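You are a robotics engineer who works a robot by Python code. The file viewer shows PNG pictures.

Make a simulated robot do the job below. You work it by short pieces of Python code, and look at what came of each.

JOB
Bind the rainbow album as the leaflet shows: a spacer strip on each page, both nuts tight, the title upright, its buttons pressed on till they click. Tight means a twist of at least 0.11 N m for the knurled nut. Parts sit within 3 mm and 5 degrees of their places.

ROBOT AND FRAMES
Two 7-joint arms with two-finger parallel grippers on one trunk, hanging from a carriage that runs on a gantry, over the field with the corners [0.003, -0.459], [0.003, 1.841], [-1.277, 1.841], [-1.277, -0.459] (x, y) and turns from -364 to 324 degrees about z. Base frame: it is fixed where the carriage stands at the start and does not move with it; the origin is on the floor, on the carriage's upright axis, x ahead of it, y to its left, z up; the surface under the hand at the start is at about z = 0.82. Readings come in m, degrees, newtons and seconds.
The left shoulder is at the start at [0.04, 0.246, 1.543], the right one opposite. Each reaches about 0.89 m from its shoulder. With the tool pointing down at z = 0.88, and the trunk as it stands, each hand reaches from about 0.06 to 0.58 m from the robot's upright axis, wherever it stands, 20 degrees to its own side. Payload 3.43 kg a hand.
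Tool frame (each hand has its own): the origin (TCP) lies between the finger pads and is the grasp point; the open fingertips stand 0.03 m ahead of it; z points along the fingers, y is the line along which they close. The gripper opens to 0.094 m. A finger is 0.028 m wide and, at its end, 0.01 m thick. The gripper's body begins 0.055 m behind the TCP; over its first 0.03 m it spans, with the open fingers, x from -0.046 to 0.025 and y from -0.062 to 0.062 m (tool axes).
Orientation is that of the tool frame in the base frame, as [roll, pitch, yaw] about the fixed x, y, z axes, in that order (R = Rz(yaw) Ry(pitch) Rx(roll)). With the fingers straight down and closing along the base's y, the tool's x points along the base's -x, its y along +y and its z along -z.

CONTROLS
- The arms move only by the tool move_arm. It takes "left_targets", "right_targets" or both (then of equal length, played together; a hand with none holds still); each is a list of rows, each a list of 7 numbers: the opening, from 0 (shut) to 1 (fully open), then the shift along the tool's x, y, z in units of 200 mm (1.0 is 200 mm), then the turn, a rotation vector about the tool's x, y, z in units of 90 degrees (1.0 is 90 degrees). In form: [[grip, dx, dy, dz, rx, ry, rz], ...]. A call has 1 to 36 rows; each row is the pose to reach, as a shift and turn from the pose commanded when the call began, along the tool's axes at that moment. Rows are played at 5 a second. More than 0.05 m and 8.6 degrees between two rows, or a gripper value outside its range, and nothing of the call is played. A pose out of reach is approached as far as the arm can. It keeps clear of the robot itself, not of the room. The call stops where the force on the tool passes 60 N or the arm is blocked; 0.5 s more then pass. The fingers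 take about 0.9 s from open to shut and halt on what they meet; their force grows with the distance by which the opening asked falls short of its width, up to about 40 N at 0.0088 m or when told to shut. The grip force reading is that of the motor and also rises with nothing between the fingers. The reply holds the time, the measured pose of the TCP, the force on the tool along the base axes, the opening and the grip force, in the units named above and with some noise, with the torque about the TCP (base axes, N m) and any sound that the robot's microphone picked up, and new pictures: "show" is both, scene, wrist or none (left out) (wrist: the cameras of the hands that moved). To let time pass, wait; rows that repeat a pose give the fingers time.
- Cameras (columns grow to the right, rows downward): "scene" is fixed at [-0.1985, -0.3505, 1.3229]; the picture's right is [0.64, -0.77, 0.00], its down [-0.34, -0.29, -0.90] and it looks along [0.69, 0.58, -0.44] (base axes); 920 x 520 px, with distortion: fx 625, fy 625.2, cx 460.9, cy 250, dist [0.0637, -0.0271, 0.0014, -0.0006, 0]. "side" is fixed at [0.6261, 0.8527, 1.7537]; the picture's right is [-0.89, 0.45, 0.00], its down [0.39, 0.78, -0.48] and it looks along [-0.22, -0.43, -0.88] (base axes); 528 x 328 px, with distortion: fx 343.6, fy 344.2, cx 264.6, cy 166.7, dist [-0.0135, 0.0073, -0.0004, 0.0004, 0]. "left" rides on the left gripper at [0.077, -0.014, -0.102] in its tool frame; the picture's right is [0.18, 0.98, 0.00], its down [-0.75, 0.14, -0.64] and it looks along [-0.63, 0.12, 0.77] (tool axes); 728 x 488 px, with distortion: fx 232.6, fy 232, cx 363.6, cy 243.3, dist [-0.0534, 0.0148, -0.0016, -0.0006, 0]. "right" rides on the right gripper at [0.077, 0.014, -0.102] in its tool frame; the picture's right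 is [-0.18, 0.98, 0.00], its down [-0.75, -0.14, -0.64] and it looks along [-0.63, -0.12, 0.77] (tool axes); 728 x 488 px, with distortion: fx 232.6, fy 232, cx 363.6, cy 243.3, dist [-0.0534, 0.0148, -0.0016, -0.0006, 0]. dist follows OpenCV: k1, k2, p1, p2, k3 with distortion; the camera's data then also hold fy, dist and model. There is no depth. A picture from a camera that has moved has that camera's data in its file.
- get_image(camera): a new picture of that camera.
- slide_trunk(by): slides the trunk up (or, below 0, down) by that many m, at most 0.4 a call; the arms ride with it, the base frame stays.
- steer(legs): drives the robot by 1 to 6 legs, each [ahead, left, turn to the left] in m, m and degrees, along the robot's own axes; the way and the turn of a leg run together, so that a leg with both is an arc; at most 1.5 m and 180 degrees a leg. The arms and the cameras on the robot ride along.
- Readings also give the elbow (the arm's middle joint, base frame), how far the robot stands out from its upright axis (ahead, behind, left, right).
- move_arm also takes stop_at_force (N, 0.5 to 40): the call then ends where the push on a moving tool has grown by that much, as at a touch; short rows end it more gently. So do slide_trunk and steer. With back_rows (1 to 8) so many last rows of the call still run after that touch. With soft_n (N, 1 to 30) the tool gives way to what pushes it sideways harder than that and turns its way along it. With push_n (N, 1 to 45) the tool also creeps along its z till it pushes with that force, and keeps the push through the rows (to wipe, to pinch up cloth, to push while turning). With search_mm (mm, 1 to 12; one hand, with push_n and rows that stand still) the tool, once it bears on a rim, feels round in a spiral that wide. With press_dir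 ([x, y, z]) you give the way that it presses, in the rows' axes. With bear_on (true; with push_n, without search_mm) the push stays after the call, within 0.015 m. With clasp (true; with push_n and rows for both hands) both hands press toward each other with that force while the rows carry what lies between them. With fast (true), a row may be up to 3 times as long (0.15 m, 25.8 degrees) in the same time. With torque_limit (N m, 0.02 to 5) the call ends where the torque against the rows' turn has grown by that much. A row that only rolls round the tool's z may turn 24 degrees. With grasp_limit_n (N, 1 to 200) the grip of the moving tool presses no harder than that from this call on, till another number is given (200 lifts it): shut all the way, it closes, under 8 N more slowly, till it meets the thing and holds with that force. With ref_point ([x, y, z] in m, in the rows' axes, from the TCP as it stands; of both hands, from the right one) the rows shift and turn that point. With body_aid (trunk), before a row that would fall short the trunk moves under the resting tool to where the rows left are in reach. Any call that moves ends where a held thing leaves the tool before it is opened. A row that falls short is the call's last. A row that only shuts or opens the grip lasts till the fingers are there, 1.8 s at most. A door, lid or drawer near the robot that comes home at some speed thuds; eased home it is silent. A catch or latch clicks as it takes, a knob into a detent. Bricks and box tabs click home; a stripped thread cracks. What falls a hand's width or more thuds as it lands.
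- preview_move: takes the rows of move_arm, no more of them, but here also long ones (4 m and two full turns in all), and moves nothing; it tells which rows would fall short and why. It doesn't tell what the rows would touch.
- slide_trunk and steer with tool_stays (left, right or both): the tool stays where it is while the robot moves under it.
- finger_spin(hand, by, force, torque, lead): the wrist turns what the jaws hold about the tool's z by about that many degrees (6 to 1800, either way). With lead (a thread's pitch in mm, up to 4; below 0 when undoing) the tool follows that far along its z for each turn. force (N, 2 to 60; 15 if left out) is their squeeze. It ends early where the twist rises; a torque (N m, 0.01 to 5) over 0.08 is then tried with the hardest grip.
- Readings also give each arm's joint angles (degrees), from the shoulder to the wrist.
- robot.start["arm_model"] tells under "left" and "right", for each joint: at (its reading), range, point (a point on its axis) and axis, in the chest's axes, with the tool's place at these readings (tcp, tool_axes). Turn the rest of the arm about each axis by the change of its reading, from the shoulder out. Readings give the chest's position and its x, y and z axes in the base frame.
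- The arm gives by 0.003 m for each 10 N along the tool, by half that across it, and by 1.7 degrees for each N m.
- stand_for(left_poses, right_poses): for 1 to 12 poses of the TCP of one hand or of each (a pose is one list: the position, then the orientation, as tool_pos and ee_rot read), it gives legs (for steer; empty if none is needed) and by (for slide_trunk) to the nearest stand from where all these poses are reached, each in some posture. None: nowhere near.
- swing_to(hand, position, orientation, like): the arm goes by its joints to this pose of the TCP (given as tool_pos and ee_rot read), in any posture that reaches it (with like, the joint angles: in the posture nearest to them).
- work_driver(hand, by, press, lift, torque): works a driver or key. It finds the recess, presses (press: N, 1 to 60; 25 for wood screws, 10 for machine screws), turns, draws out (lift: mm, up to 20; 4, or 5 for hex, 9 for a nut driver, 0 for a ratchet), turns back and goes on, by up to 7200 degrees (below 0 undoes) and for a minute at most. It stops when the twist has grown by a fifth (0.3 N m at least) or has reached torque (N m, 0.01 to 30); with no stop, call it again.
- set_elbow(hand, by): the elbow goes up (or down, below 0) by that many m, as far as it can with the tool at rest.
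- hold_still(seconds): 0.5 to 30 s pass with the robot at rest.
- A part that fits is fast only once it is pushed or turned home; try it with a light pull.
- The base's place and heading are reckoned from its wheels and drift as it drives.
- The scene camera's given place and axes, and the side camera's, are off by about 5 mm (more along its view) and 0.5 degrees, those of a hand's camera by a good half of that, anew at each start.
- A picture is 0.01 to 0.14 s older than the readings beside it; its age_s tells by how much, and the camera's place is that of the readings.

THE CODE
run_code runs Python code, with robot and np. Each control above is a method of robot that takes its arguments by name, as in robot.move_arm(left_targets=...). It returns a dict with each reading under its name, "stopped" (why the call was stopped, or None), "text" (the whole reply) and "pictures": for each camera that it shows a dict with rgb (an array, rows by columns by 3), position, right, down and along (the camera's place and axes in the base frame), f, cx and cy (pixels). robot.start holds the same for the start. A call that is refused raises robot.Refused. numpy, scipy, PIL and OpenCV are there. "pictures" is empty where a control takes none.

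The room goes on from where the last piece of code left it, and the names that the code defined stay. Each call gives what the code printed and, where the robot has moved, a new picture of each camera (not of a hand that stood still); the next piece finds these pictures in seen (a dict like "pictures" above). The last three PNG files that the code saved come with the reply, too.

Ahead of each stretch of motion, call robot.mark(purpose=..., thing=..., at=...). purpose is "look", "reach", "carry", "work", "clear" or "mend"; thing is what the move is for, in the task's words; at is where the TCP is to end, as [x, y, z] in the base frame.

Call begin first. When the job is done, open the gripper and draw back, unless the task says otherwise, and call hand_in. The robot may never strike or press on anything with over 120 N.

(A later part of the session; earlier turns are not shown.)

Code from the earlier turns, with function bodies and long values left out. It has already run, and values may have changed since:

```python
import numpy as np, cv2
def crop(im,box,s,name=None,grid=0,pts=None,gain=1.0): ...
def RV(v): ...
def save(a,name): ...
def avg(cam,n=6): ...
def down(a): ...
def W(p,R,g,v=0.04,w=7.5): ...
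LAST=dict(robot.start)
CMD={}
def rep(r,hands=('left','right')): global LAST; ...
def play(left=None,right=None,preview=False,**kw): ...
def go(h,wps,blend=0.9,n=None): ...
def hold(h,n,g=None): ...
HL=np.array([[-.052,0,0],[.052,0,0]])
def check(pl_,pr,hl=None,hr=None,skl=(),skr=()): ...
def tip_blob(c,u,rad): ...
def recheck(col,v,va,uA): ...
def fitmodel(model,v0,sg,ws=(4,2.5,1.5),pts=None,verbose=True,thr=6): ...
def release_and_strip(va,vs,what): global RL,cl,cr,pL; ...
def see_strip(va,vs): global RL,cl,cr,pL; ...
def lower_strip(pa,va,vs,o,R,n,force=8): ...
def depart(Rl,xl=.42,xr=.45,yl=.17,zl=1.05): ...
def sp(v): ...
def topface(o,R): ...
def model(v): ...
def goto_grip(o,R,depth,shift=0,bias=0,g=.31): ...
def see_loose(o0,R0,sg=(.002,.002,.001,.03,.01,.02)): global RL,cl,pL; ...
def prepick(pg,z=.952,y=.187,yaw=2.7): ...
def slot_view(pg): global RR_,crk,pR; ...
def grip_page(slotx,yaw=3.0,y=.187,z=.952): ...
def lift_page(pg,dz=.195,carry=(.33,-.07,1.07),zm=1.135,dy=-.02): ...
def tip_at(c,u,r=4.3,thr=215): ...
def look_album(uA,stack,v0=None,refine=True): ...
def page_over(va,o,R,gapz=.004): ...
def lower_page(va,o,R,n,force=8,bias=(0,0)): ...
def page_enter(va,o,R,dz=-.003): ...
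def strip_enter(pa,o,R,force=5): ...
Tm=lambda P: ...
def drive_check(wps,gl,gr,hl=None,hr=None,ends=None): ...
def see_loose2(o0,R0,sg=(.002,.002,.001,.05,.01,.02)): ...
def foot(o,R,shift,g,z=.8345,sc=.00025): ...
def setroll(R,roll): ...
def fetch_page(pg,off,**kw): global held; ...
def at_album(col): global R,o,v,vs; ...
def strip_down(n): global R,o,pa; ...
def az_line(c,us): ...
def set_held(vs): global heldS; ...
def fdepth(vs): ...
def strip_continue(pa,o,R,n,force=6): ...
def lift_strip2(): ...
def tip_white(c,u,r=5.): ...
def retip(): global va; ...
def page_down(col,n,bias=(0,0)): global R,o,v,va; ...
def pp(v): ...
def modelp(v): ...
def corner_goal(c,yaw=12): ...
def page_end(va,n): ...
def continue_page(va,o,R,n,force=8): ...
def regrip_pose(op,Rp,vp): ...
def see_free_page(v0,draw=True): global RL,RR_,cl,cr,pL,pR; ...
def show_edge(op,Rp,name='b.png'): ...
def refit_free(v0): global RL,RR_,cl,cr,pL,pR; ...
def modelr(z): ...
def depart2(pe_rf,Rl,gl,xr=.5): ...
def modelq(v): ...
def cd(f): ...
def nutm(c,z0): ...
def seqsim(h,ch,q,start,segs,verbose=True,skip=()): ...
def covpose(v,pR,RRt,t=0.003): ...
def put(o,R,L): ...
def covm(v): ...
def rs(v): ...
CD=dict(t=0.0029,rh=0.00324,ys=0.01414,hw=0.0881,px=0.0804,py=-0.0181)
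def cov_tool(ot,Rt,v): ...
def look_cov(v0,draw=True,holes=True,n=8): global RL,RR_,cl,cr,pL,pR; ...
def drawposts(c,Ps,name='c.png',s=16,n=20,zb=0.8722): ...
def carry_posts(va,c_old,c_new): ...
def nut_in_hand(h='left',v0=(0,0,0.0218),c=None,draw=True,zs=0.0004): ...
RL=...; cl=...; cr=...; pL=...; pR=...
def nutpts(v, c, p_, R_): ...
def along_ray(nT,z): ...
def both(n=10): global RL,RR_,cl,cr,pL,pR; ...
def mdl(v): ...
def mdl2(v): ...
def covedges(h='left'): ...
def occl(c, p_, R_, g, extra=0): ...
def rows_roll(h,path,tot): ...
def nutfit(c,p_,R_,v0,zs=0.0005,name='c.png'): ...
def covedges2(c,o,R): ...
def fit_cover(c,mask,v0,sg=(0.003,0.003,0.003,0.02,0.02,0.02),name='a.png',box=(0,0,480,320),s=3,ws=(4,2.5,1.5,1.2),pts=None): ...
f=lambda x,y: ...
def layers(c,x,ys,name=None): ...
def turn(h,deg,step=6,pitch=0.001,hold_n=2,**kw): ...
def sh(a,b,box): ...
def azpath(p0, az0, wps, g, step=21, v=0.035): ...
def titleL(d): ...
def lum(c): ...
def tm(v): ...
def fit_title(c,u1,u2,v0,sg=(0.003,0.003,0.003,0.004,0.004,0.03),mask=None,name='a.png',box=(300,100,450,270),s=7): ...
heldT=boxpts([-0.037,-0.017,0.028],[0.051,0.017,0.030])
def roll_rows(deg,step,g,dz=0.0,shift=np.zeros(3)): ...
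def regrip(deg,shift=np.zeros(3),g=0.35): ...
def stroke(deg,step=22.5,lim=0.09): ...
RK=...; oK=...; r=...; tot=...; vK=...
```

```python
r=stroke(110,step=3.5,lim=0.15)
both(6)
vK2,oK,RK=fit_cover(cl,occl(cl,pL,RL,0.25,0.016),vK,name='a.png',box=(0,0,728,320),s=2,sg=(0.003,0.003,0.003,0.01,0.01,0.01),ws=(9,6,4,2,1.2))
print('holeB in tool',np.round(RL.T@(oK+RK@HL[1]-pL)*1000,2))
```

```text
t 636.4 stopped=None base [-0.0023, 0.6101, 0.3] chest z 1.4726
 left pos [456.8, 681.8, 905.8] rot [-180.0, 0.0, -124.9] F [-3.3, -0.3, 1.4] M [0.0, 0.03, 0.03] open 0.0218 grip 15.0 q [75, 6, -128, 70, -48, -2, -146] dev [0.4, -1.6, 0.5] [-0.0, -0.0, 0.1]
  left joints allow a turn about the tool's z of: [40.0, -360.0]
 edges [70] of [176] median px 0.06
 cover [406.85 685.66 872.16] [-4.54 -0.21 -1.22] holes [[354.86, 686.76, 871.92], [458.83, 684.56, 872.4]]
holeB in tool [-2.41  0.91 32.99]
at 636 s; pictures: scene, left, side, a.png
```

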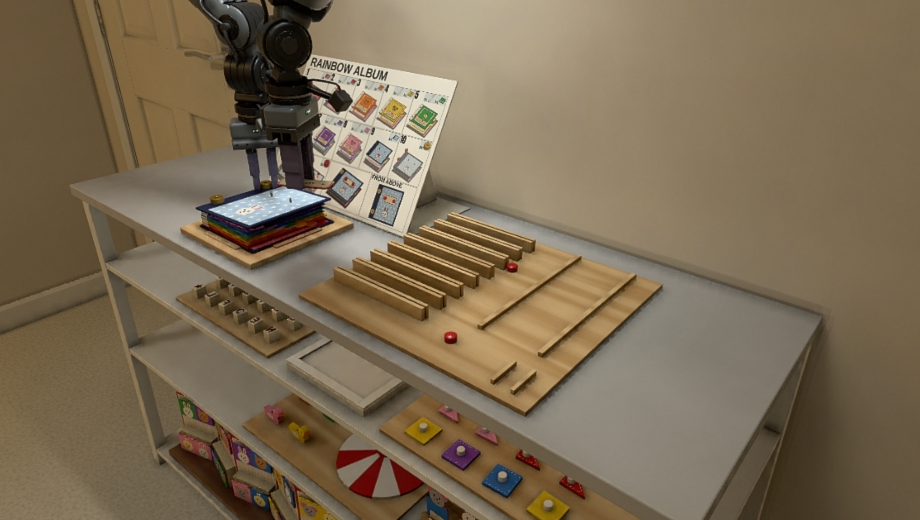

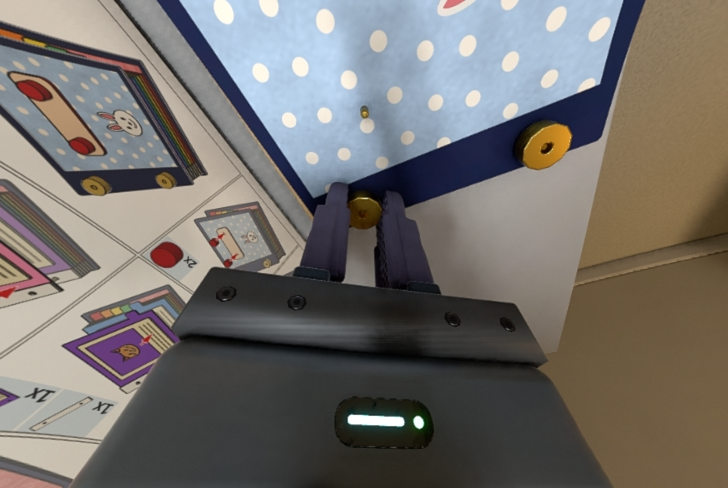

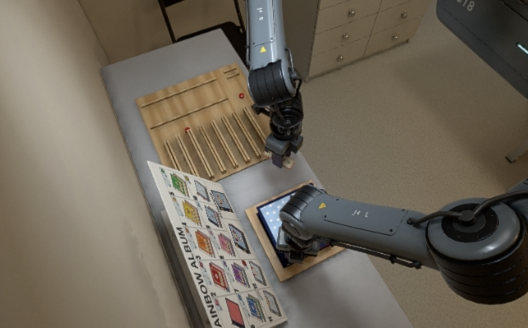

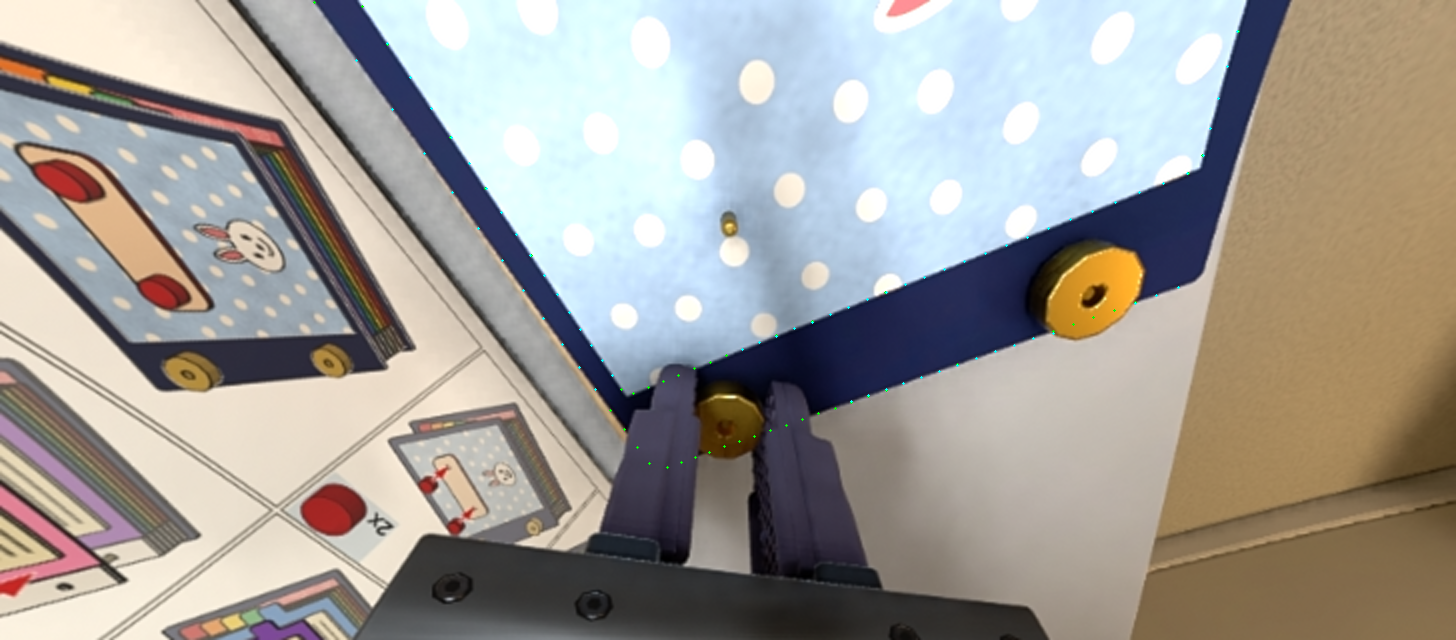

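```python
r=regrip(180)
r=stroke(120,step=4,lim=0.17)
both(6)
vK2,oK,RK=fit_cover(cl,occl(cl,pL,RL,0.25,0.016),vK2,name='a.png',box=(0,0,728,320),s=2,sg=(0.003,0.003,0.003,0.01,0.01,0.01),ws=(9,6,4,2,1.2))
print('holeB in tool',np.round(RL.T@(oK+RK@HL[1]-pL)*1000,2))
```

```text
t 640.9 stopped=None base [-0.0023, 0.6101, 0.3] chest z 1.4713
 left pos [458.0, 682.7, 906.0] rot [-179.8, 0.0, 55.2] F [1.6, 0.9, -0.3] M [-0.05, -0.02, 0.02] open 0.0218 grip 15.3 q [52, 14, -83, 63, -69, -31, 6] dev [1.6, -0.7, 0.7] [0.1, 0.2, 0.2]
  left joints allow a turn about the tool's z of: [220.0, -310.0]
t 643.1 stopped=stopped in row 5 (left hand): the torque grew by the amount asked; the commanded pose is now the measured one base [-0.0023, 0.6101, 0.2] chest z 1.4713
 left pos [457.8, 682.3, 906.0] rot [-179.8, -0.3, 40.3] F [0.4, 0.2, 0.4] M [-0.01, -0.04, -0.08] open 0.0218 grip 15.2 q [53, 14, -86, 64, -68, -29, -6] dev [1.4, -1.1, 1.0] [0.3, -0.1, 0.0]
  left joints allow a turn about the tool's z of: [200.0, -320.0]
  stopped in row 5 (left hand): the torque grew by the amount asked; the commanded pose is now the measured one
 edges [33] of [176] median px 0.64
 cover [405.89 691.7  874.06] [-4.61 -1.14 -3.04] holes [[353.97, 694.4, 872.92], [457.8, 688.99, 875.21]]
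holeB in tool [ 4.31 -4.02 29.95]
at 643 s; pictures: scene, left, side, a.png
```

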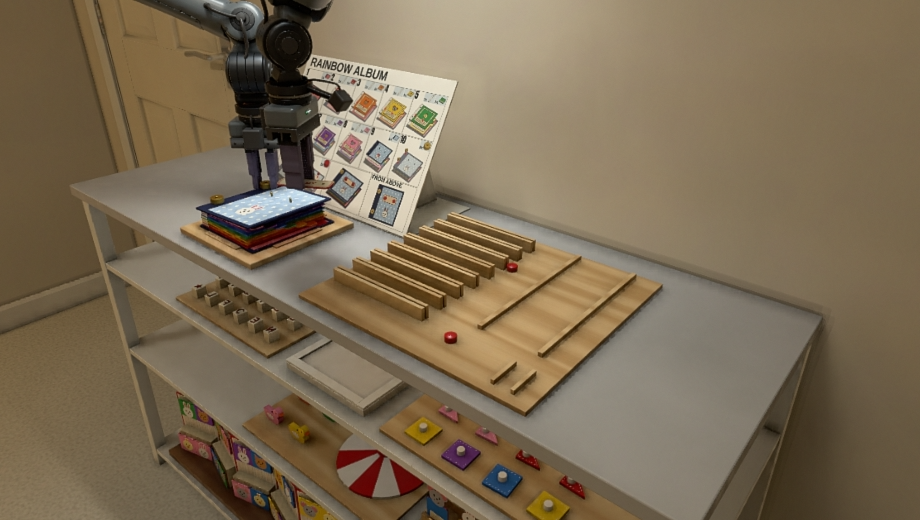

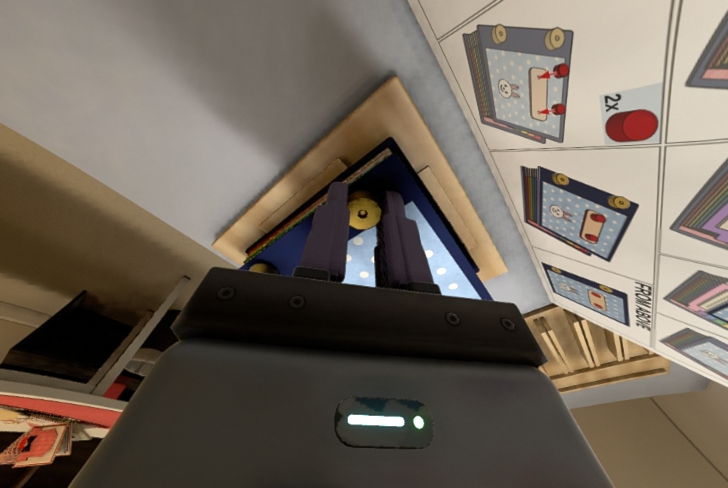

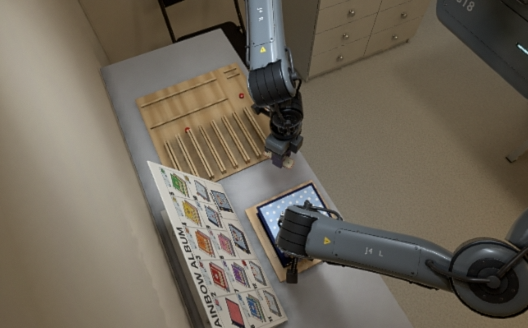

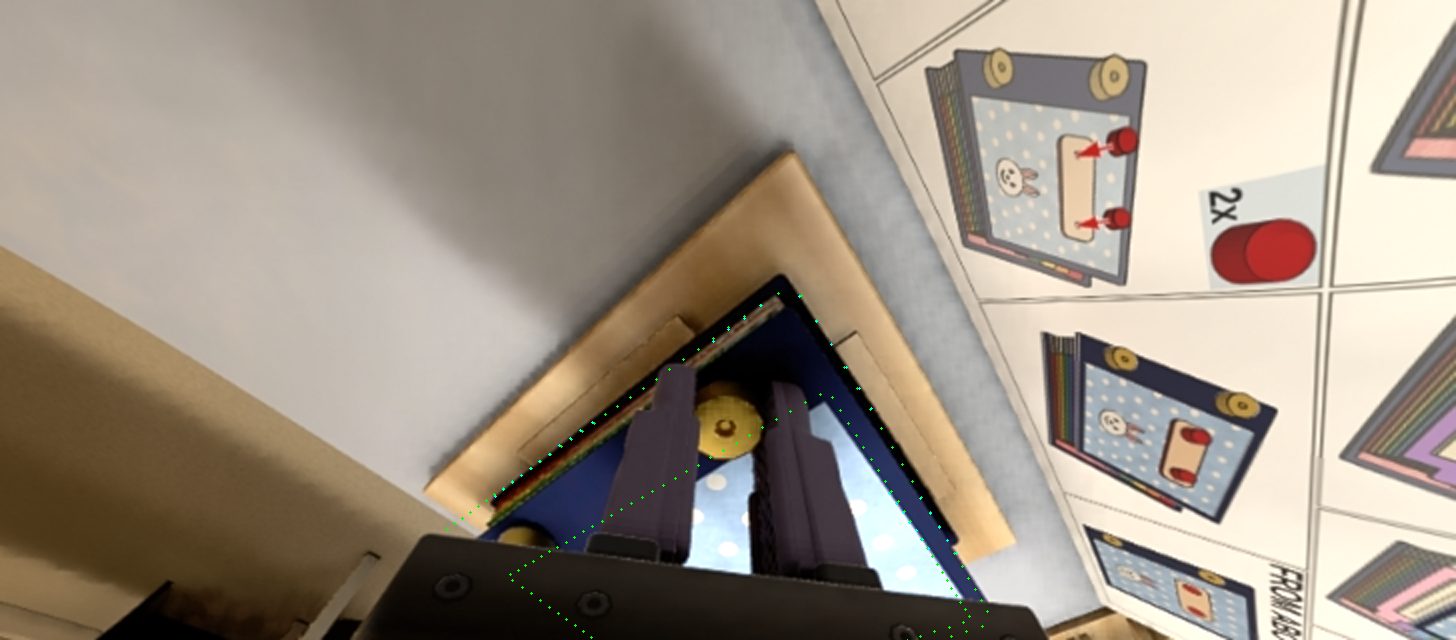

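```python
import inspect
cd(stroke)
cd(turn)
print(CMD)
print(LAST['text'] if isinstance(LAST,dict) and 'text' in LAST else LAST)
```

```text
## stroke (deg, step=22.5, lim=0.09) 
 robot .move_arm|self roll_rows deg, step 0 0.001 deg * 360 / ('dz',) call4 lim ('left_targets', 'torque_limit') call2 =>r 
 CMD 'left' [] 'p' [] 0 0 -0.001 deg * 360 / list3 + CMD 'left' [] 'p' store_subscr CMD 'left' [] 'R' [] RV 0 0 deg list3 call1 @ CMD 'left' [] 'R' store_subscr 
 r 'stopped' [] to_bool pop_jump_if_false:to L1 down r 'left_ee_rot' [] 2 [] call1 CMD 'left' [] 'R' store_subscr 
 rep r ('left',) call2 ret
## turn (h, deg, step=6, pitch=0.001, hold_n=2, **kw) 
 int np .ceil|self abs deg call1 step / call1 call1 =>n CMD h [] 'p' [] =>p0 CMD h [] 'R' [] =>R0 CMD h [] 'g' [] =>g 
 range 1 n 1 + call2 get_iter k swap list0 swap get_iter for_iter:to L2 =>k, p0 R0 None None slice2 2 tuple2 [] pitch * deg * k * n / 360 / + R0 RV 0 0 deg, k * n / list3 call1 @ g tuple3 list_append jump_backward:to L1 end_for =>path =>k 
 play () map0 h, path map1 dict_merge kw dict_merge call1 ret 
 swap 
 swap =>k reraise
{'left': {'p': array([0.4564, 0.6834, 0.905 ]), 'R': array([[ 0.7627,  0.6468,  0.    ],
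       [ 0.6468, -0.7627,  0.    ],
       [ 0.    ,  0.    , -1.    ]]), 'g': 0, 'v': 0.04, 'w': 7.5}, 'right': {'p': array([0.3803, 0.4598, 0.9889]), 'R': array([[ 0.4985, -0.8669, -0.0024],
       [-0.8669, -0.4985,  0.0006],
       [-0.0017,  0.0017, -1.    ]]), 'g': 0, 'v': 0.04, 'w': 7.5}}
time_s: 643.1
left_tool_pos: [0.4578, 0.6823, 0.906]
left_ee_rot: [-179.8, -0.3, 40.3]
left_ft_force: [0.4, 0.2, 0.4]
left_moment: [-0.01, -0.04, -0.08]
left_opening: 0.0218
left_grasp_force: 15.2
left_joint angles: [53.4, 13.6, -86.3, 63.9, -67.8, -29.0, -6.3]
left_elbow: [0.3086, 0.9071, 1.2744]
right_tool_pos: [0.3797, 0.4602, 0.9888]
right_ee_rot: [179.9, 0.1, -60.1]
right_ft_force: [0.3, 0.5, 0.5]
right_moment: [-0.04, -0.01, -0.02]
right_opening: 0.0303
right_grasp_force: 10.8
right_joint angles: [65.7, 34.3, -99.1, 102.3, -71.2, -24.3, 35.7]
right_elbow: [0.3058, 0.197, 1.346]
left joints allow a turn about the tool's z of: [200.0, -320.0]
trunk travel left (down, up): [-0.626, 0.155]
robot x, y, heading: [-0.0023, 0.6101, 0.2]
stands out: [0.55, 0.094, 0.369, 0.482]
chest position: [-0.0025, 0.6099, 1.4713]
chest axes: [[1.0, 0.0009, 0.0], [-0.0009, 1.0, 0.0001], [0.0, -0.0001, 1.0]]
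stopped in row 5 (left hand): the torque grew by the amount asked; the commanded pose is now the measured one
at 643 s; pictures: none, as the robot has not moved
```

```python
robot.mark(purpose="work", thing="second knurled nut", at=[0.457,0.683,0.905])
r=stroke(30,step=2,lim=0.24)
print(LAST['text'])
```

```text
t 646.1 stopped=stopped in row 6 (left hand): the torque grew by the amount asked; the commanded pose is now the measured one base [-0.0023, 0.6101, 0.3] chest z 1.4713
 left pos [456.8, 681.9, 905.7] rot [-180.0, -0.4, 30.4] F [0.4, 1.7, -0.1] M [-0.01, -0.02, -0.07] open 0.0218 grip 15.6 q [55, 14, -89, 65, -67, -28, -15] dev [0.4, -1.5, 0.8] [0.2, -0.3, 0.0]
  left joints allow a turn about the tool's z of: [190.0, -330.0]
  stopped in row 6 (left hand): the torque grew by the amount asked; the commanded pose is now the measured one
time_s: 646.1
left_tool_pos: [0.4568, 0.6819, 0.9057]
left_ee_rot: [-180.0, -0.4, 30.4]
left_ft_force: [0.4, 1.7, -0.1]
left_moment: [-0.01, -0.02, -0.07]
left_opening: 0.0218
left_grasp_force: 15.6
left_joint angles: [54.6, 13.7, -88.8, 64.6, -66.8, -27.5, -14.9]
left_elbow: [0.3135, 0.9068, 1.2769]
right_tool_pos: [0.3797, 0.4602, 0.9888]
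right_ee_rot: [179.9, 0.1, -60.1]
right_ft_force: [0.0, -0.1, 0.1]
right_moment: [0.0, -0.01, 0.0]
right_opening: 0.0303
right_grasp_force: 11.5
right_joint angles: [65.7, 34.3, -99.1, 102.3, -71.2, -24.3, 35.7]
right_elbow: [0.3058, 0.197, 1.346]
left joints allow a turn about the tool's z of: [190.0, -330.0]
trunk travel left (down, up): [-0.626, 0.155]
robot x, y, heading: [-0.0023, 0.6101, 0.3]
stands out: [0.548, 0.094, 0.367, 0.482]
chest position: [-0.0025, 0.6099, 1.4713]
chest axes: [[1.0, 0.0009, 0.0001], [-0.0009, 1.0, 0.0001], [-0.0001, -0.0001, 1.0]]
stopped in row 6 (left hand): the torque grew by the amount asked; the commanded pose is now the measured one
at 646 s; pictures: scene, left, side
```

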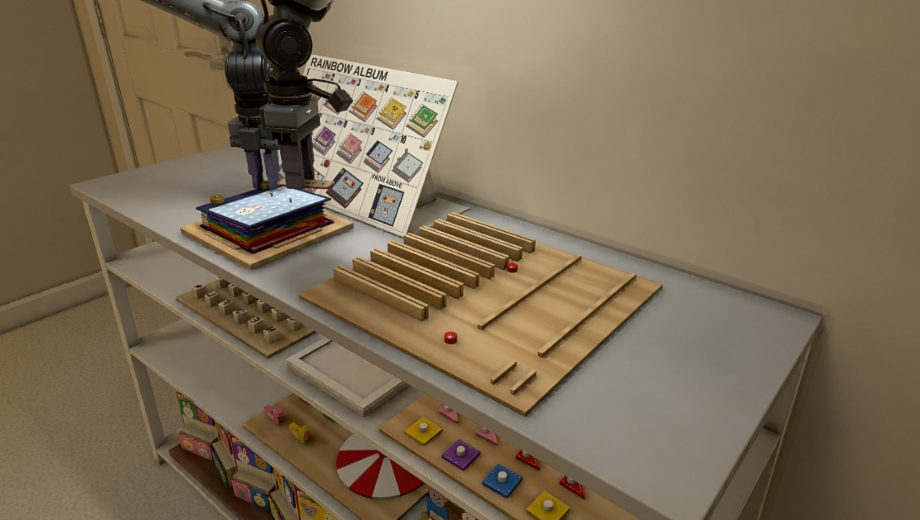

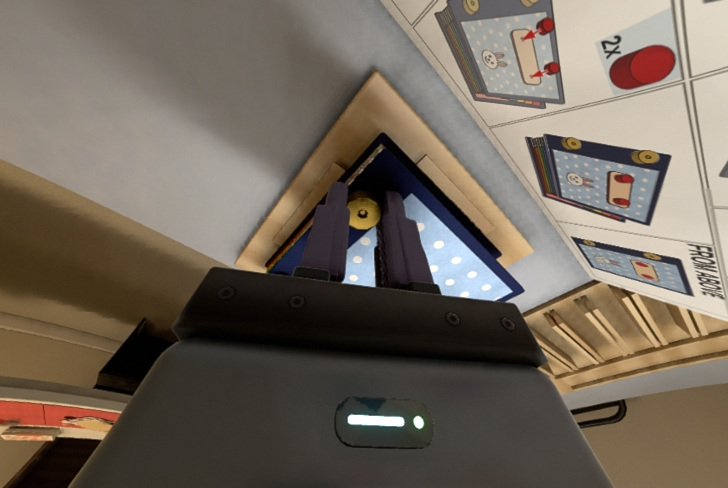

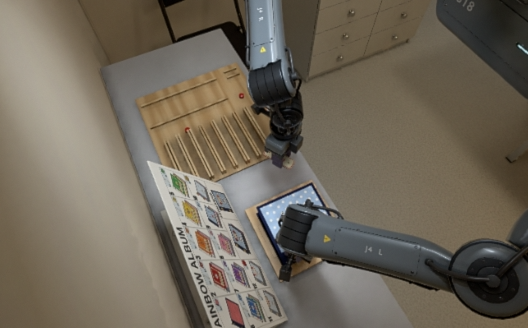

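```python
cS_B=avg('scene',4)
robot.mark(purpose="clear", thing="second knurled nut", at=[0.457,0.683,0.905])
r=play(left=hold('left',1,.42))
print(CMD['left'])
pB=CMD['left']['p'].copy()
wps=[W(pB+[0,0,0.022],down(30.4),.42), W(np.array([0.3535,0.6835,0.930]),down(75),.42)]
pl_=go('left',wps)
print(len(pl_))
print(check(pl_,None) if False else '')
cd(check)
```

```text
t 647.0 stopped=None base [-0.0023, 0.6101, 0.3] chest z 1.4713
 left pos [456.3, 681.5, 905.5] rot [-179.9, -0.4, 30.4] F [-0.3, 1.1, 0.2] M [0.0, 0.05, 0.03] open 0.0396 grip 0.1 q [55, 14, -89, 65, -67, -28, -15] dev [-0.1, -1.9, 0.6] [0.3, -0.3, 0.0]
  left_mean force: [0.54, 0.26, -0.11]
  right_mean force: [0.03, -0.13, 0.11]
  left joints allow a turn about the tool's z of: [190.0, -330.0]
{'p': array([0.4564, 0.6834, 0.9049]), 'R': array([[ 0.8625,  0.506 ,  0.    ],
       [ 0.506 , -0.8625,  0.    ],
       [ 0.    ,  0.    , -1.    ]]), 'g': 0.42, 'v': 0.04, 'w': 7.5}
9

## check (pl_, pr, hl=None, hr=None, skl=(), skr=()) 
 True =>ok 
 'left' pl_, hl skl tuple4 'right' pr, hr skr tuple4 tuple2 get_iter for_iter:to L3 unpack_sequence =>h, p =>hd, sk 
 p pop_jump_if_not_none:to L2 jump_backward:to L1 
 simulate h curch call0 curq h call1 p, hd sk 0.07 ('skip', 'null') call7 unpack_sequence =>q =>w =>Ps prt h, p w q, Ps call5 
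 ok all w tuple1 <c> make_function set_function_attribute:closure w get_iter call0 call1 &= =>ok jump_backward:to L1 
 end_for 
 gap pl_ copy to_bool pop_jump_if_true:to L4 hold 'left' 1 call2 pr copy to_bool pop_jump_if_true:to L5 hold 'right' 1 call2 hr, hl call4 =>g play pl_, pr True ('left', 'right', 'preview') call3 =>t print 'gap' min g call1 t call3 
 ok copy to_bool pop_jump_if_false:to L6 min g call1 20 compare_op:> copy to_bool pop_jump_if_false:to L6 'every row' t contains_op ret
at 647 s; pictures: scene, left, side
```

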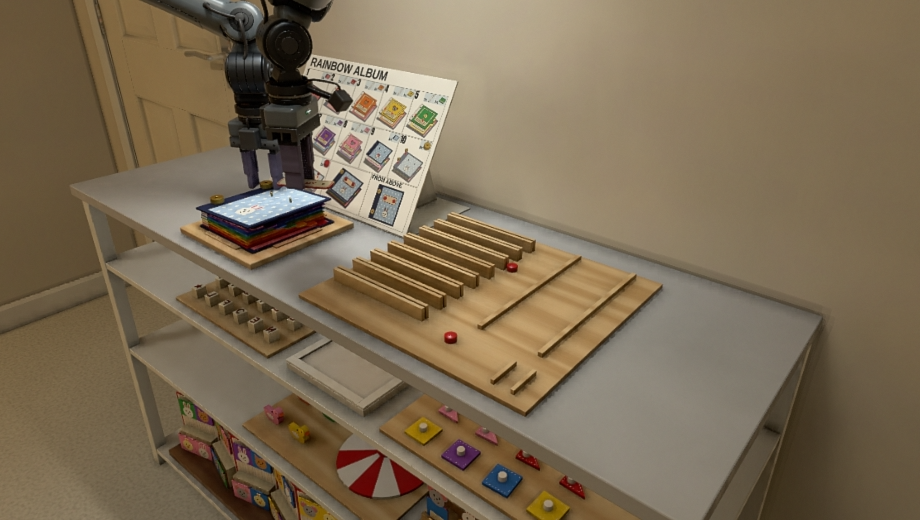

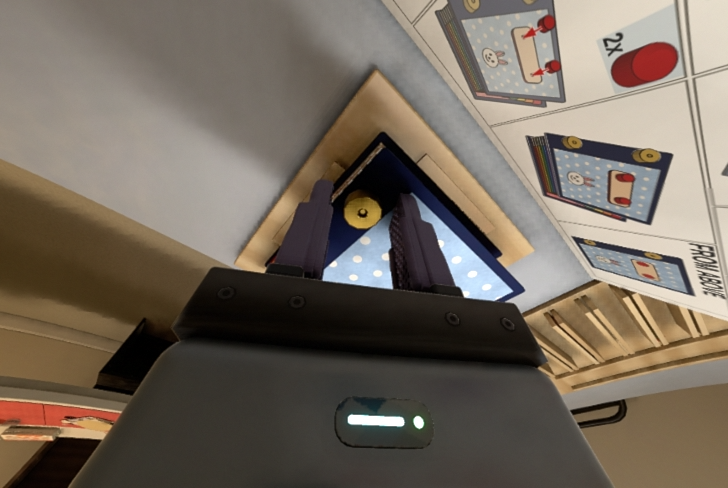

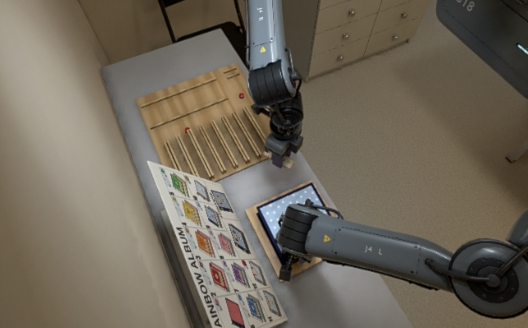

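```python
both(8)
print(pL, pR)
v=nutfit(cl,pL,RL,np.array([-0.0026,-0.0006,0.0208]))
print(v)
cS=avg('scene',6)
crop(cS['rgb'],(180,160,360,270),6,name='a.png',gain=1.3)
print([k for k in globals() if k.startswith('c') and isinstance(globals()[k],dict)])
cd(nutfit)
```

```text
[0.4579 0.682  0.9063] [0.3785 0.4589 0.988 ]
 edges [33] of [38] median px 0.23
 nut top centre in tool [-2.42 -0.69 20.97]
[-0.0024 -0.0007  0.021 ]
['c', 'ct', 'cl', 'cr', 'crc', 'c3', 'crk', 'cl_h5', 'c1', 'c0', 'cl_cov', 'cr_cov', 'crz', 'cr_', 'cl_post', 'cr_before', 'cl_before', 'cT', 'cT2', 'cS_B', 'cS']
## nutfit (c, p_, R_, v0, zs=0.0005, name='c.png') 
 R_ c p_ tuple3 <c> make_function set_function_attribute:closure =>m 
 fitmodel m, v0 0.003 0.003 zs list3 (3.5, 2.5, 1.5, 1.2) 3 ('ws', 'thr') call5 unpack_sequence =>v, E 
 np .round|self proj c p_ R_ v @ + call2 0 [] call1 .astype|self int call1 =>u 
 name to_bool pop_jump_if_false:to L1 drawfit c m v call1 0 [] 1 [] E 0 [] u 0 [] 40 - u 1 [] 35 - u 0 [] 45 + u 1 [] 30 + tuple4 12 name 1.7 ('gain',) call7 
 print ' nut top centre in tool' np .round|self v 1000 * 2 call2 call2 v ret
at 647 s; pictures: c.png, a.png
```

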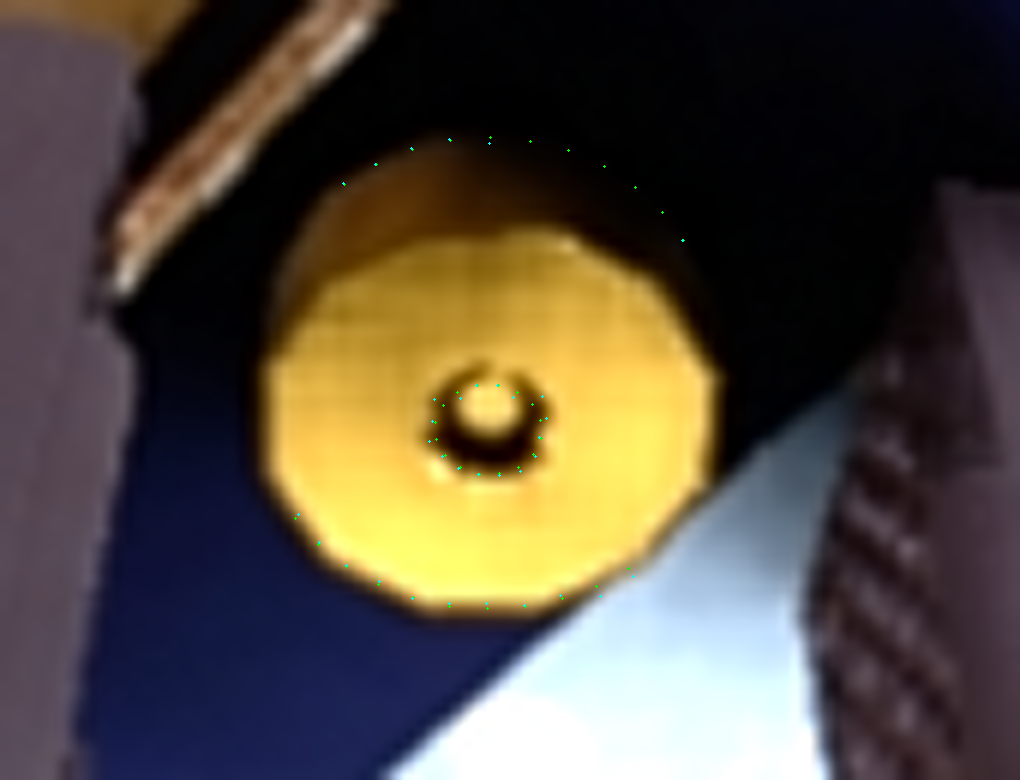

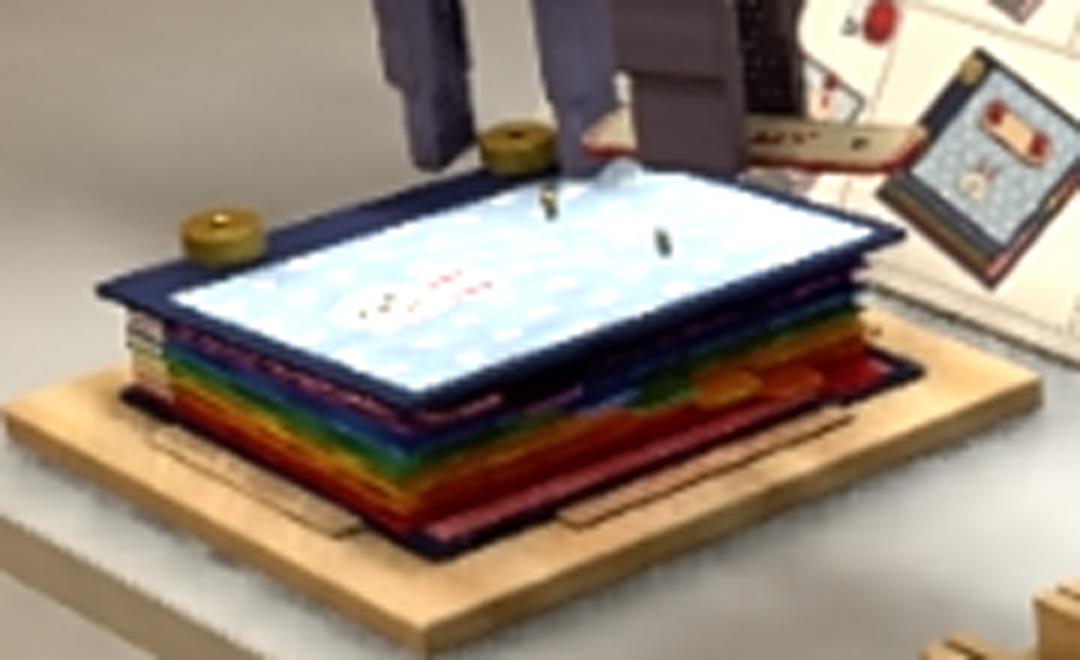

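```python
save(cr['rgb'],'a.png')
cd(fit_cover)
print(HL if not callable(HL) else 'f', type(CD))
print(CD if not callable(CD) else cd(CD))
```

```text
Traceback (most recent call last):
  File "code221", line 1, in <module>
    save(cr['rgb'],'a.png')
    ~~~~^^^^^^^^^^^^^^^^^^^
TypeError: Cannot handle this data type: (1, 1, 3), <f4
at 647 s; pictures: none, as the robot has not moved
```

```python
crop(cr['rgb'],(0,0,728,488),2,name='a.png',gain=1.2)
cd(fit_cover)
print(HL if not callable(HL) else 'f', type(CD))
print(CD if not callable(CD) else cd(CD))
```

```text
## fit_cover (c, mask, v0, sg=(0.003, 0.003, 0.003, 0.02, 0.02, 0.02), name='a.png', box=(0, 0, 480, 320), s=3, ws=(4, 2.5, 1.5, 1.2) 
 covedges2 c np .array|self v0 None 3 binary_slice call1 np .eye|self 3 call1 call3 =>L 
 L c mask tuple3 <c> make_function set_function_attribute:closure =>m 
 pts to_bool pop_jump_if_false:to L1 
 least_squares c pts sg v0 tuple4 <c> make_function set_function_attribute:closure np .array|self v0 float call2 call2 =>s_, s_ .x =>v0 (2, 1.5, 1.2) =>ws 
 fitmodel m v0 sg ws 10 ('ws', 'thr') call5 unpack_sequence =>v, E 
 name to_bool pop_jump_if_false:to L2 drawfit c m v call1 0 [] 1 [] E 0 [] box, s name 1.2 ('gain',) call7 
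 Rot .from_rotvec|self v 3 6 binary_slice call1 .as_matrix|self call0 =>R_ 
 print ' cover' np .round|self v None 3 binary_slice 1000 * 2 call2 np .round|self np .degrees|self v 3 6 binary_slice call1 2 call2 'holes' np .round|self HL R_ .T @ v None 3 binary_slice + 1000 * 2 call2 .tolist|self call0 call5 
 v, v None 3 binary_slice R_ tuple3 ret
[[-0.052  0.     0.   ]
 [ 0.052  0.     0.   ]] <class 'dict'>
{'t': 0.0029, 'rh': 0.00324, 'ys': 0.01414, 'hw': 0.0881, 'px': 0.0804, 'py': -0.0181, 'pf': -0.1509, 'yf': -0.1586}
at 647 s; pictures: a.png
```

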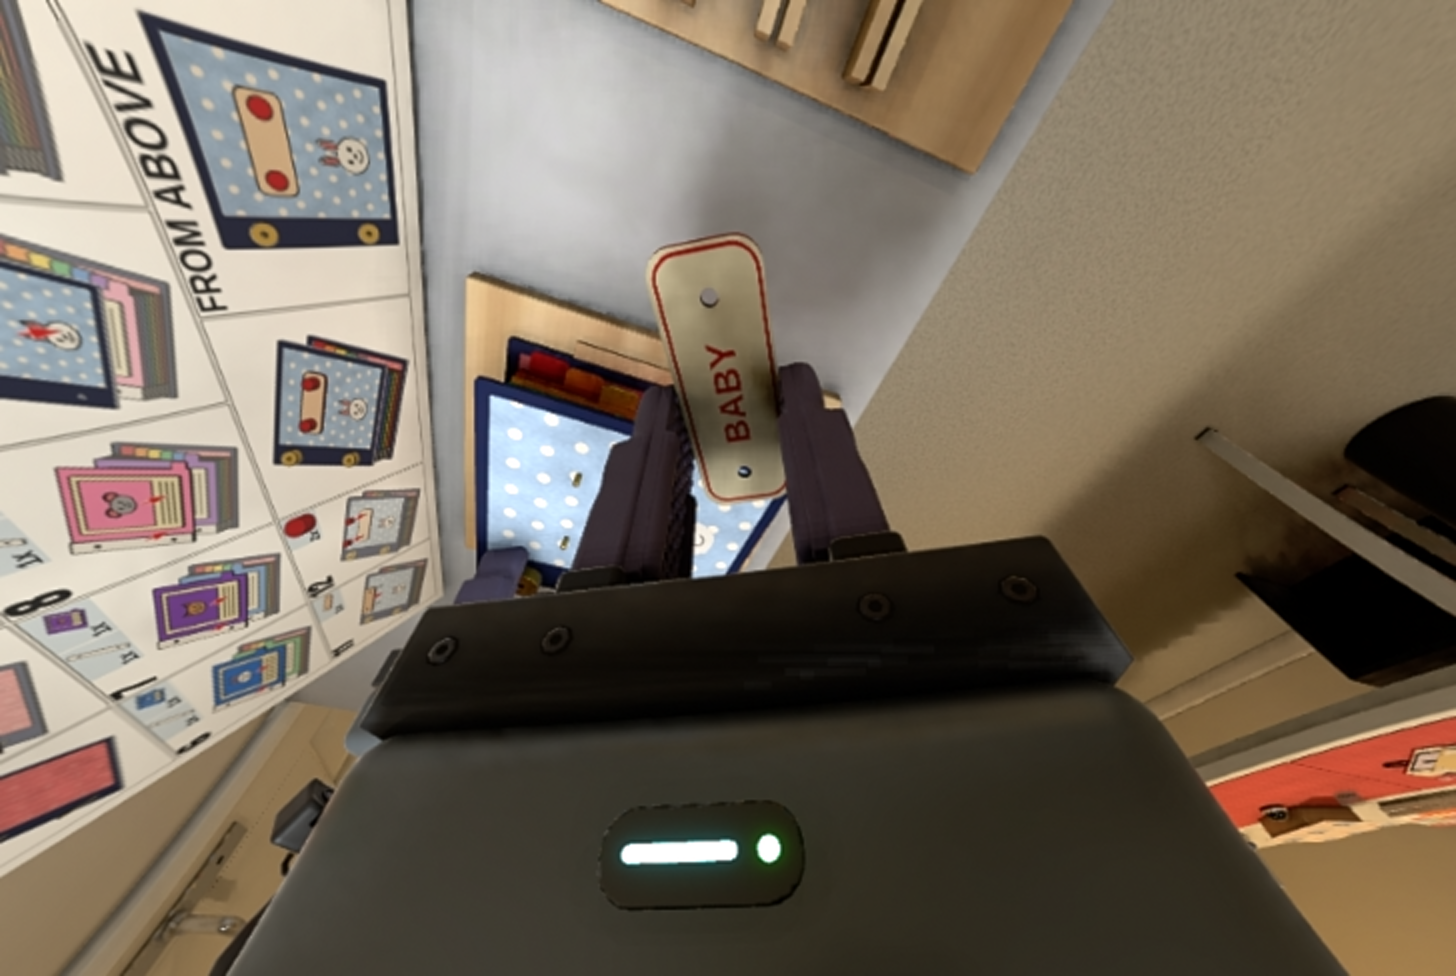

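```python
pB=CMD['left']['p'].copy()
pA=pB+[-0.104,0.0012,0]
wps=[W(pB+[-0.002,0,0.020],down(30.4),.42,v=0.02), W(pA+[0,0,0.022],down(85),.42)]
pl_=go('left',wps)
ok=check(pl_,None,None,heldT)
print(len(pl_),ok)
```

```text
left     11 err 0@0 lim 12@5 arm 136leaf@0 body 65leaf@0 fin 44album@0 [53, 22, -94, 91, -71, -34, 59] [0.3  0.96 1.28]
gap 90 every row is in reach
11 True
at 647 s; pictures: scene, side
```

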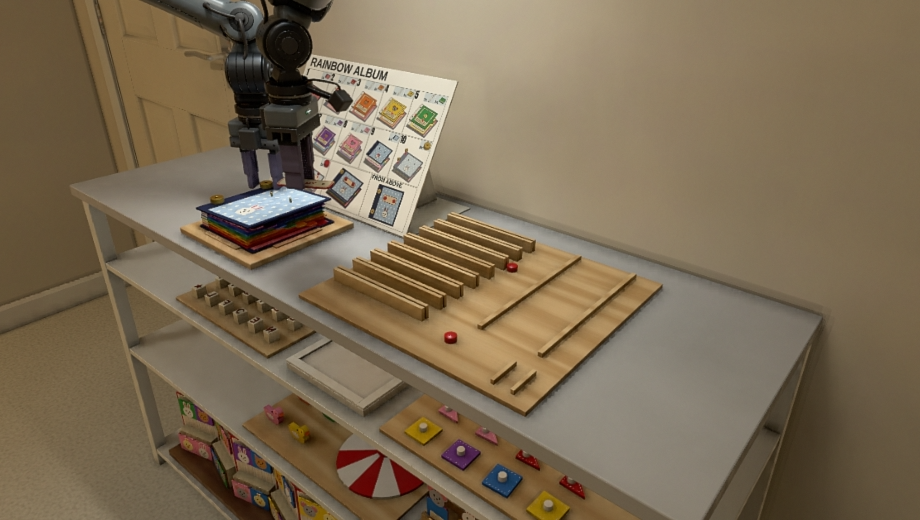

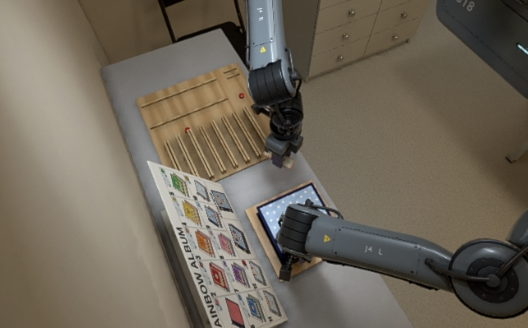

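```python
for p,R,g in pl_: print(np.round((p-pB)*1000,1), round(np.degrees(np.arctan2(R[1,0],R[0,0])),1))
lat=[np.linalg.norm((p-pB)[:2]) for p,R,g in pl_]; up=[(p-pB)[2] for p,R,g in pl_]
safe=all(u>0.014 or l<0.004 for l,u in zip(lat,up))
print(safe)
if safe:
    robot.mark(purpose="reach", thing="first knurled nut", at=[float(x) for x in pA])
    r=play(left=pl_)
    both(8)
    v=nutfit(cl,pL,RL,np.array([-0.0026,-0.0006,0.043]))
```

```text
[-2.5  0.   8.5] 31.3
[-8.6  0.1 15.9] 34.2
[-19.2   0.2  19.6] 39.7
[-31.9   0.4  20.5] 46.4
[-45.1   0.5  20.8] 53.5
[-58.3   0.7  21.1] 60.5
[-71.4   0.8  21.4] 67.6
[-84.3   1.   21.6] 74.4
[-95.3   1.1  21.8] 80.3
[-101.7    1.2   22. ] 83.8
[-104.     1.2   22. ] 85.0
True
t 649.7 stopped=None base [-0.0023, 0.6101, 0.3] chest z 1.4712
 left pos [352.5, 680.9, 926.6] rot [179.5, -0.2, 85.4] F [-0.4, -0.1, 0.4] M [-0.02, -0.01, 0.0] open 0.0396 grip 0.2 q [50, 22, -90, 90, -73, -37, 58] dev [0.1, -3.7, -0.3] [0.2, -0.5, 0.4]
  left joints allow a turn about the tool's z of: [260.0, -120.0]
 edges [36] of [38] median px 0.28
 nut top centre in tool [-1.21  0.38 43.55]
at 650 s; pictures: scene, left, side, c.png
```

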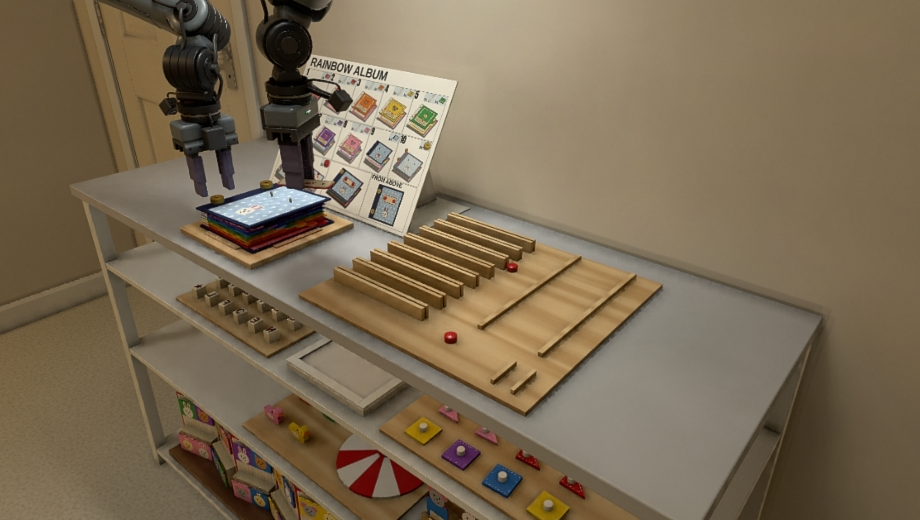

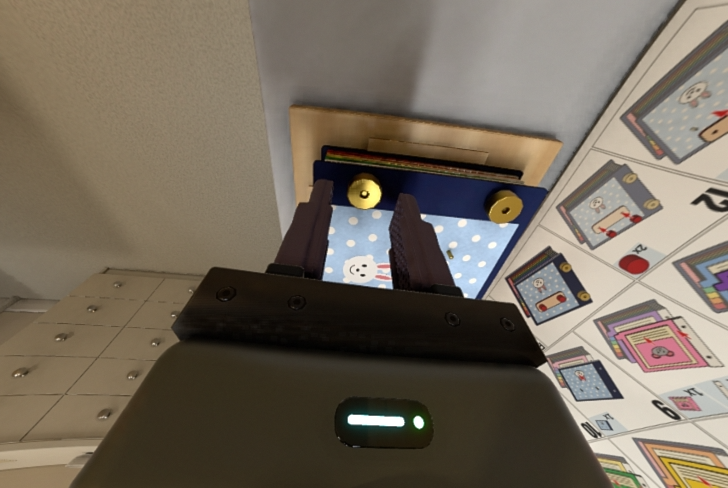

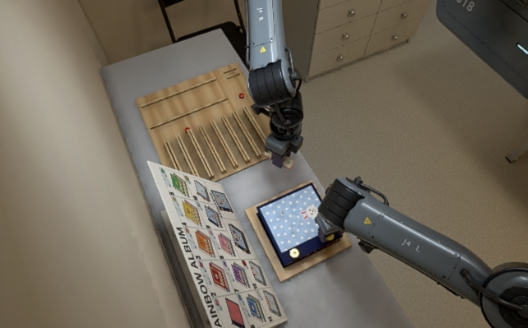

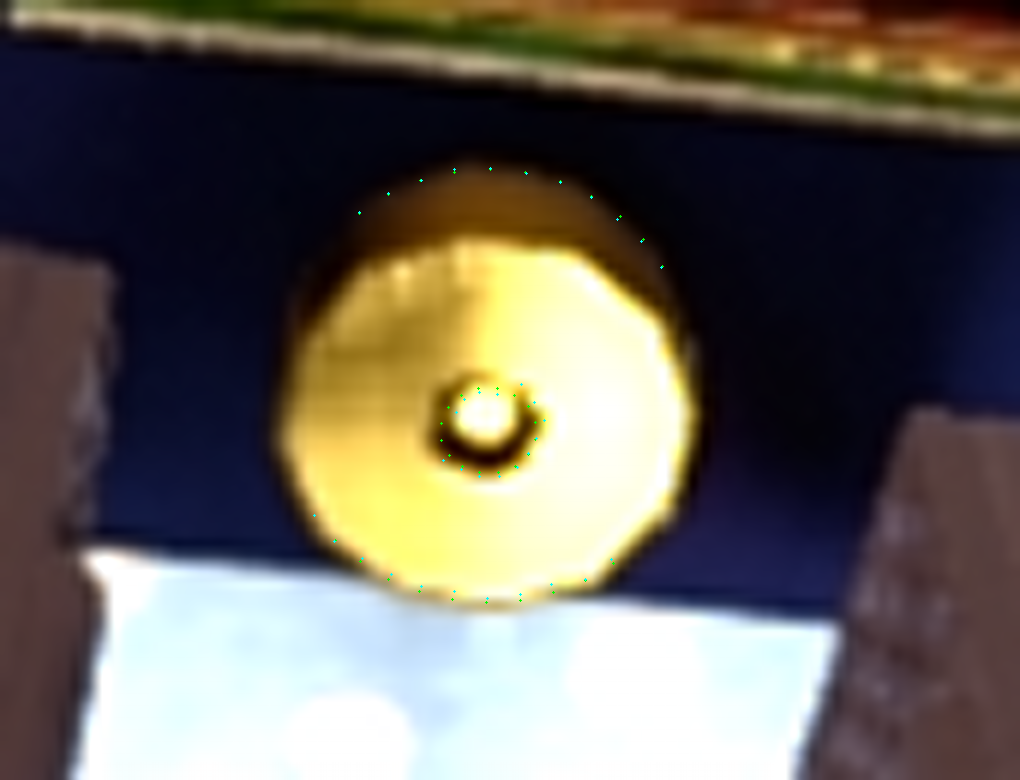

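```python
vA=v.copy()
cd(occl)
mask=occl(cl,pL,RL,0.0396)
print(type(mask), getattr(mask,'shape',None))
vc,oc,Rc=fit_cover(cl,mask,[0.405,0.6825,0.872,-0.073,0,-0.012],name='a.png',box=(280,100,580,310),s=4)
```

```text
## occl (c, p_, R_, g, extra=0) 
 np .zeros|self (488, 728) np .uint8 call2 =>m g 0.047 * =>o_ 
 (1, -1) get_iter for_iter:to L2 =>s 
 boxpts -0.015 s, o_ 0.003 - * -0.055 list3 0.015 s, o_ 0.018 + * 0.031 list3 (2, 2, 2) call3 R_ .T @ p_ + =>P 
 cv2 .fillConvexPoly|self m cv2 .convexHull|self proj c, P call2 .astype|self np .int32 call1 call1 1 call3 jump_backward:to L1 
 end_for 
 extra to_bool pop_jump_if_false:to L3 
 boxpts extra unary_negative extra unary_negative 0.016 list3 extra, extra 0.033 list3 (2, 2, 2) call3 R_ .T @ p_ + =>P cv2 .fillConvexPoly|self m cv2 .convexHull|self proj c, P call2 .astype|self np .int32 call1 call1 1 call3 
 np .vstack|self (-0.054, -0.09) get_iter z swap list0 swap get_iter for_iter:to L5 =>z seg 0.026 -0.064 z list3 0.026 0.064 z list3 12 call3 0 [] list_append jump_backward:to L4 end_for swap =>z seg list0 (-0.02, -0.064, -0.054) list_extend list0 (-0.02, 0.064, -0.054) list_extend 12 call3 0 [] list1 + call1 R_ .T @ p_ + =>P 
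 cv2 .fillConvexPoly|self m cv2 .convexHull|self proj c, P call2 .astype|self np .int32 call1 call1 1 call3 1 m 340 None store_slice 
 cv2 .dilate|self m np .ones|self (5, 5) np .uint8 call2 call2 =>m 
 m tuple1 <c> make_function set_function_attribute:closure ret 
 swap 
 swap =>z reraise
<class 'function'> None
 edges [68] of [176] median px 0.08
 cover [405.13 680.7  870.83] [-2.93 -0.83 -0.67] holes [[353.13, 681.29, 870.07], [457.12, 680.12, 871.6]]
at 650 s; pictures: a.png
```

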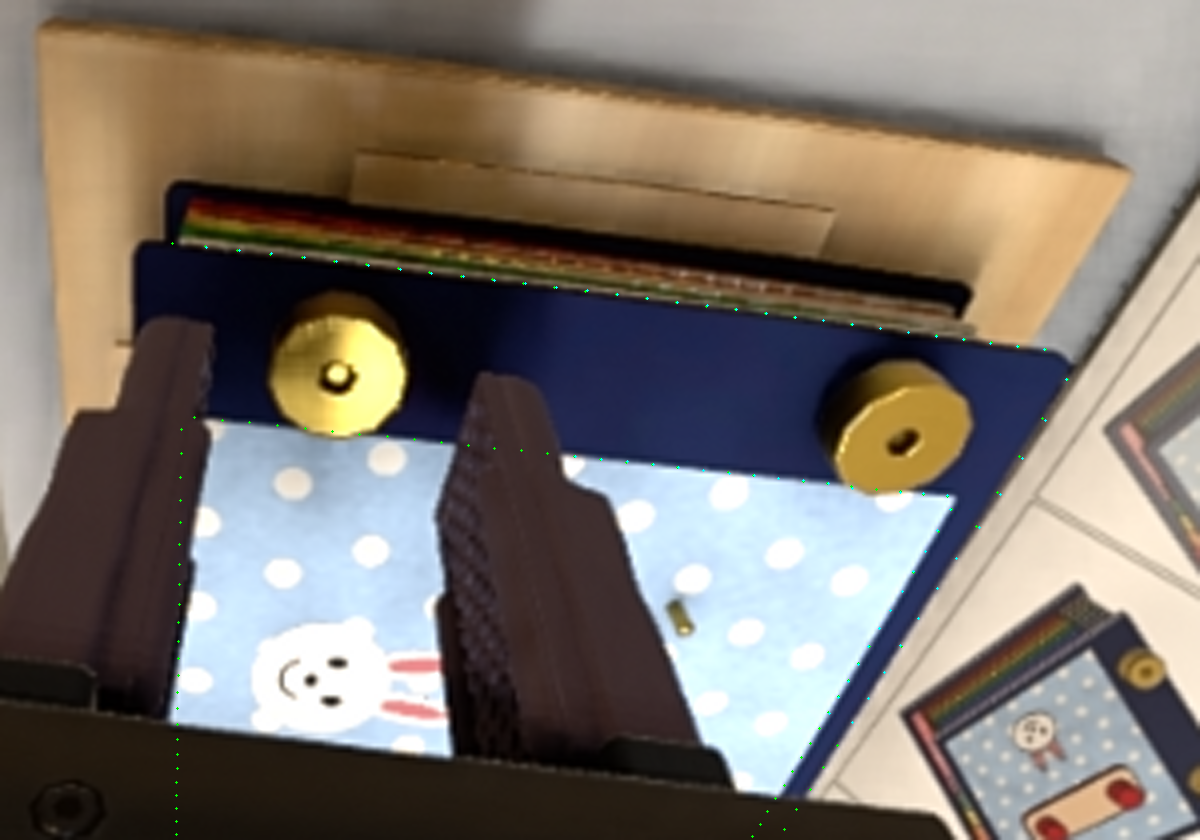

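```python
R0=CMD['left']['R']; p0=CMD['left']['p'].copy()
d=vA-np.array([-0.00245,-0.00068,0.0209])
pg=p0+R0@d
print(np.round(d*1000,2),pg)
robot.mark(purpose="reach", thing="first knurled nut", at=[float(x) for x in pg])
path=go('left',[W(pg,R0,.38,v=0.012)])
r=play(left=path+[(pg,R0,.38)])
both(4); v=nutfit(cl,pL,RL,np.array([-0.0026,-0.0006,0.021]))
```

```text
[ 1.24  1.06 22.65] [0.3535 0.6857 0.9042]
t 650.7 stopped=None base [-0.0023, 0.6101, 0.3] chest z 1.4712
 left pos [353.0, 683.8, 904.8] rot [179.5, -0.2, 85.3] F [-0.1, 0.1, 0.1] M [0.0, 0.01, 0.02] open 0.0366 grip 0.0 q [49, 21, -90, 86, -69, -37, 54] dev [-0.5, -1.9, 0.6] [0.2, -0.5, 0.3]
  left joints allow a turn about the tool's z of: [250.0, -310.0]
 edges [38] of [38] median px 0.31
 nut top centre in tool [-2.42 -1.76 19.89]
at 651 s; pictures: scene, left, side, c.png
```

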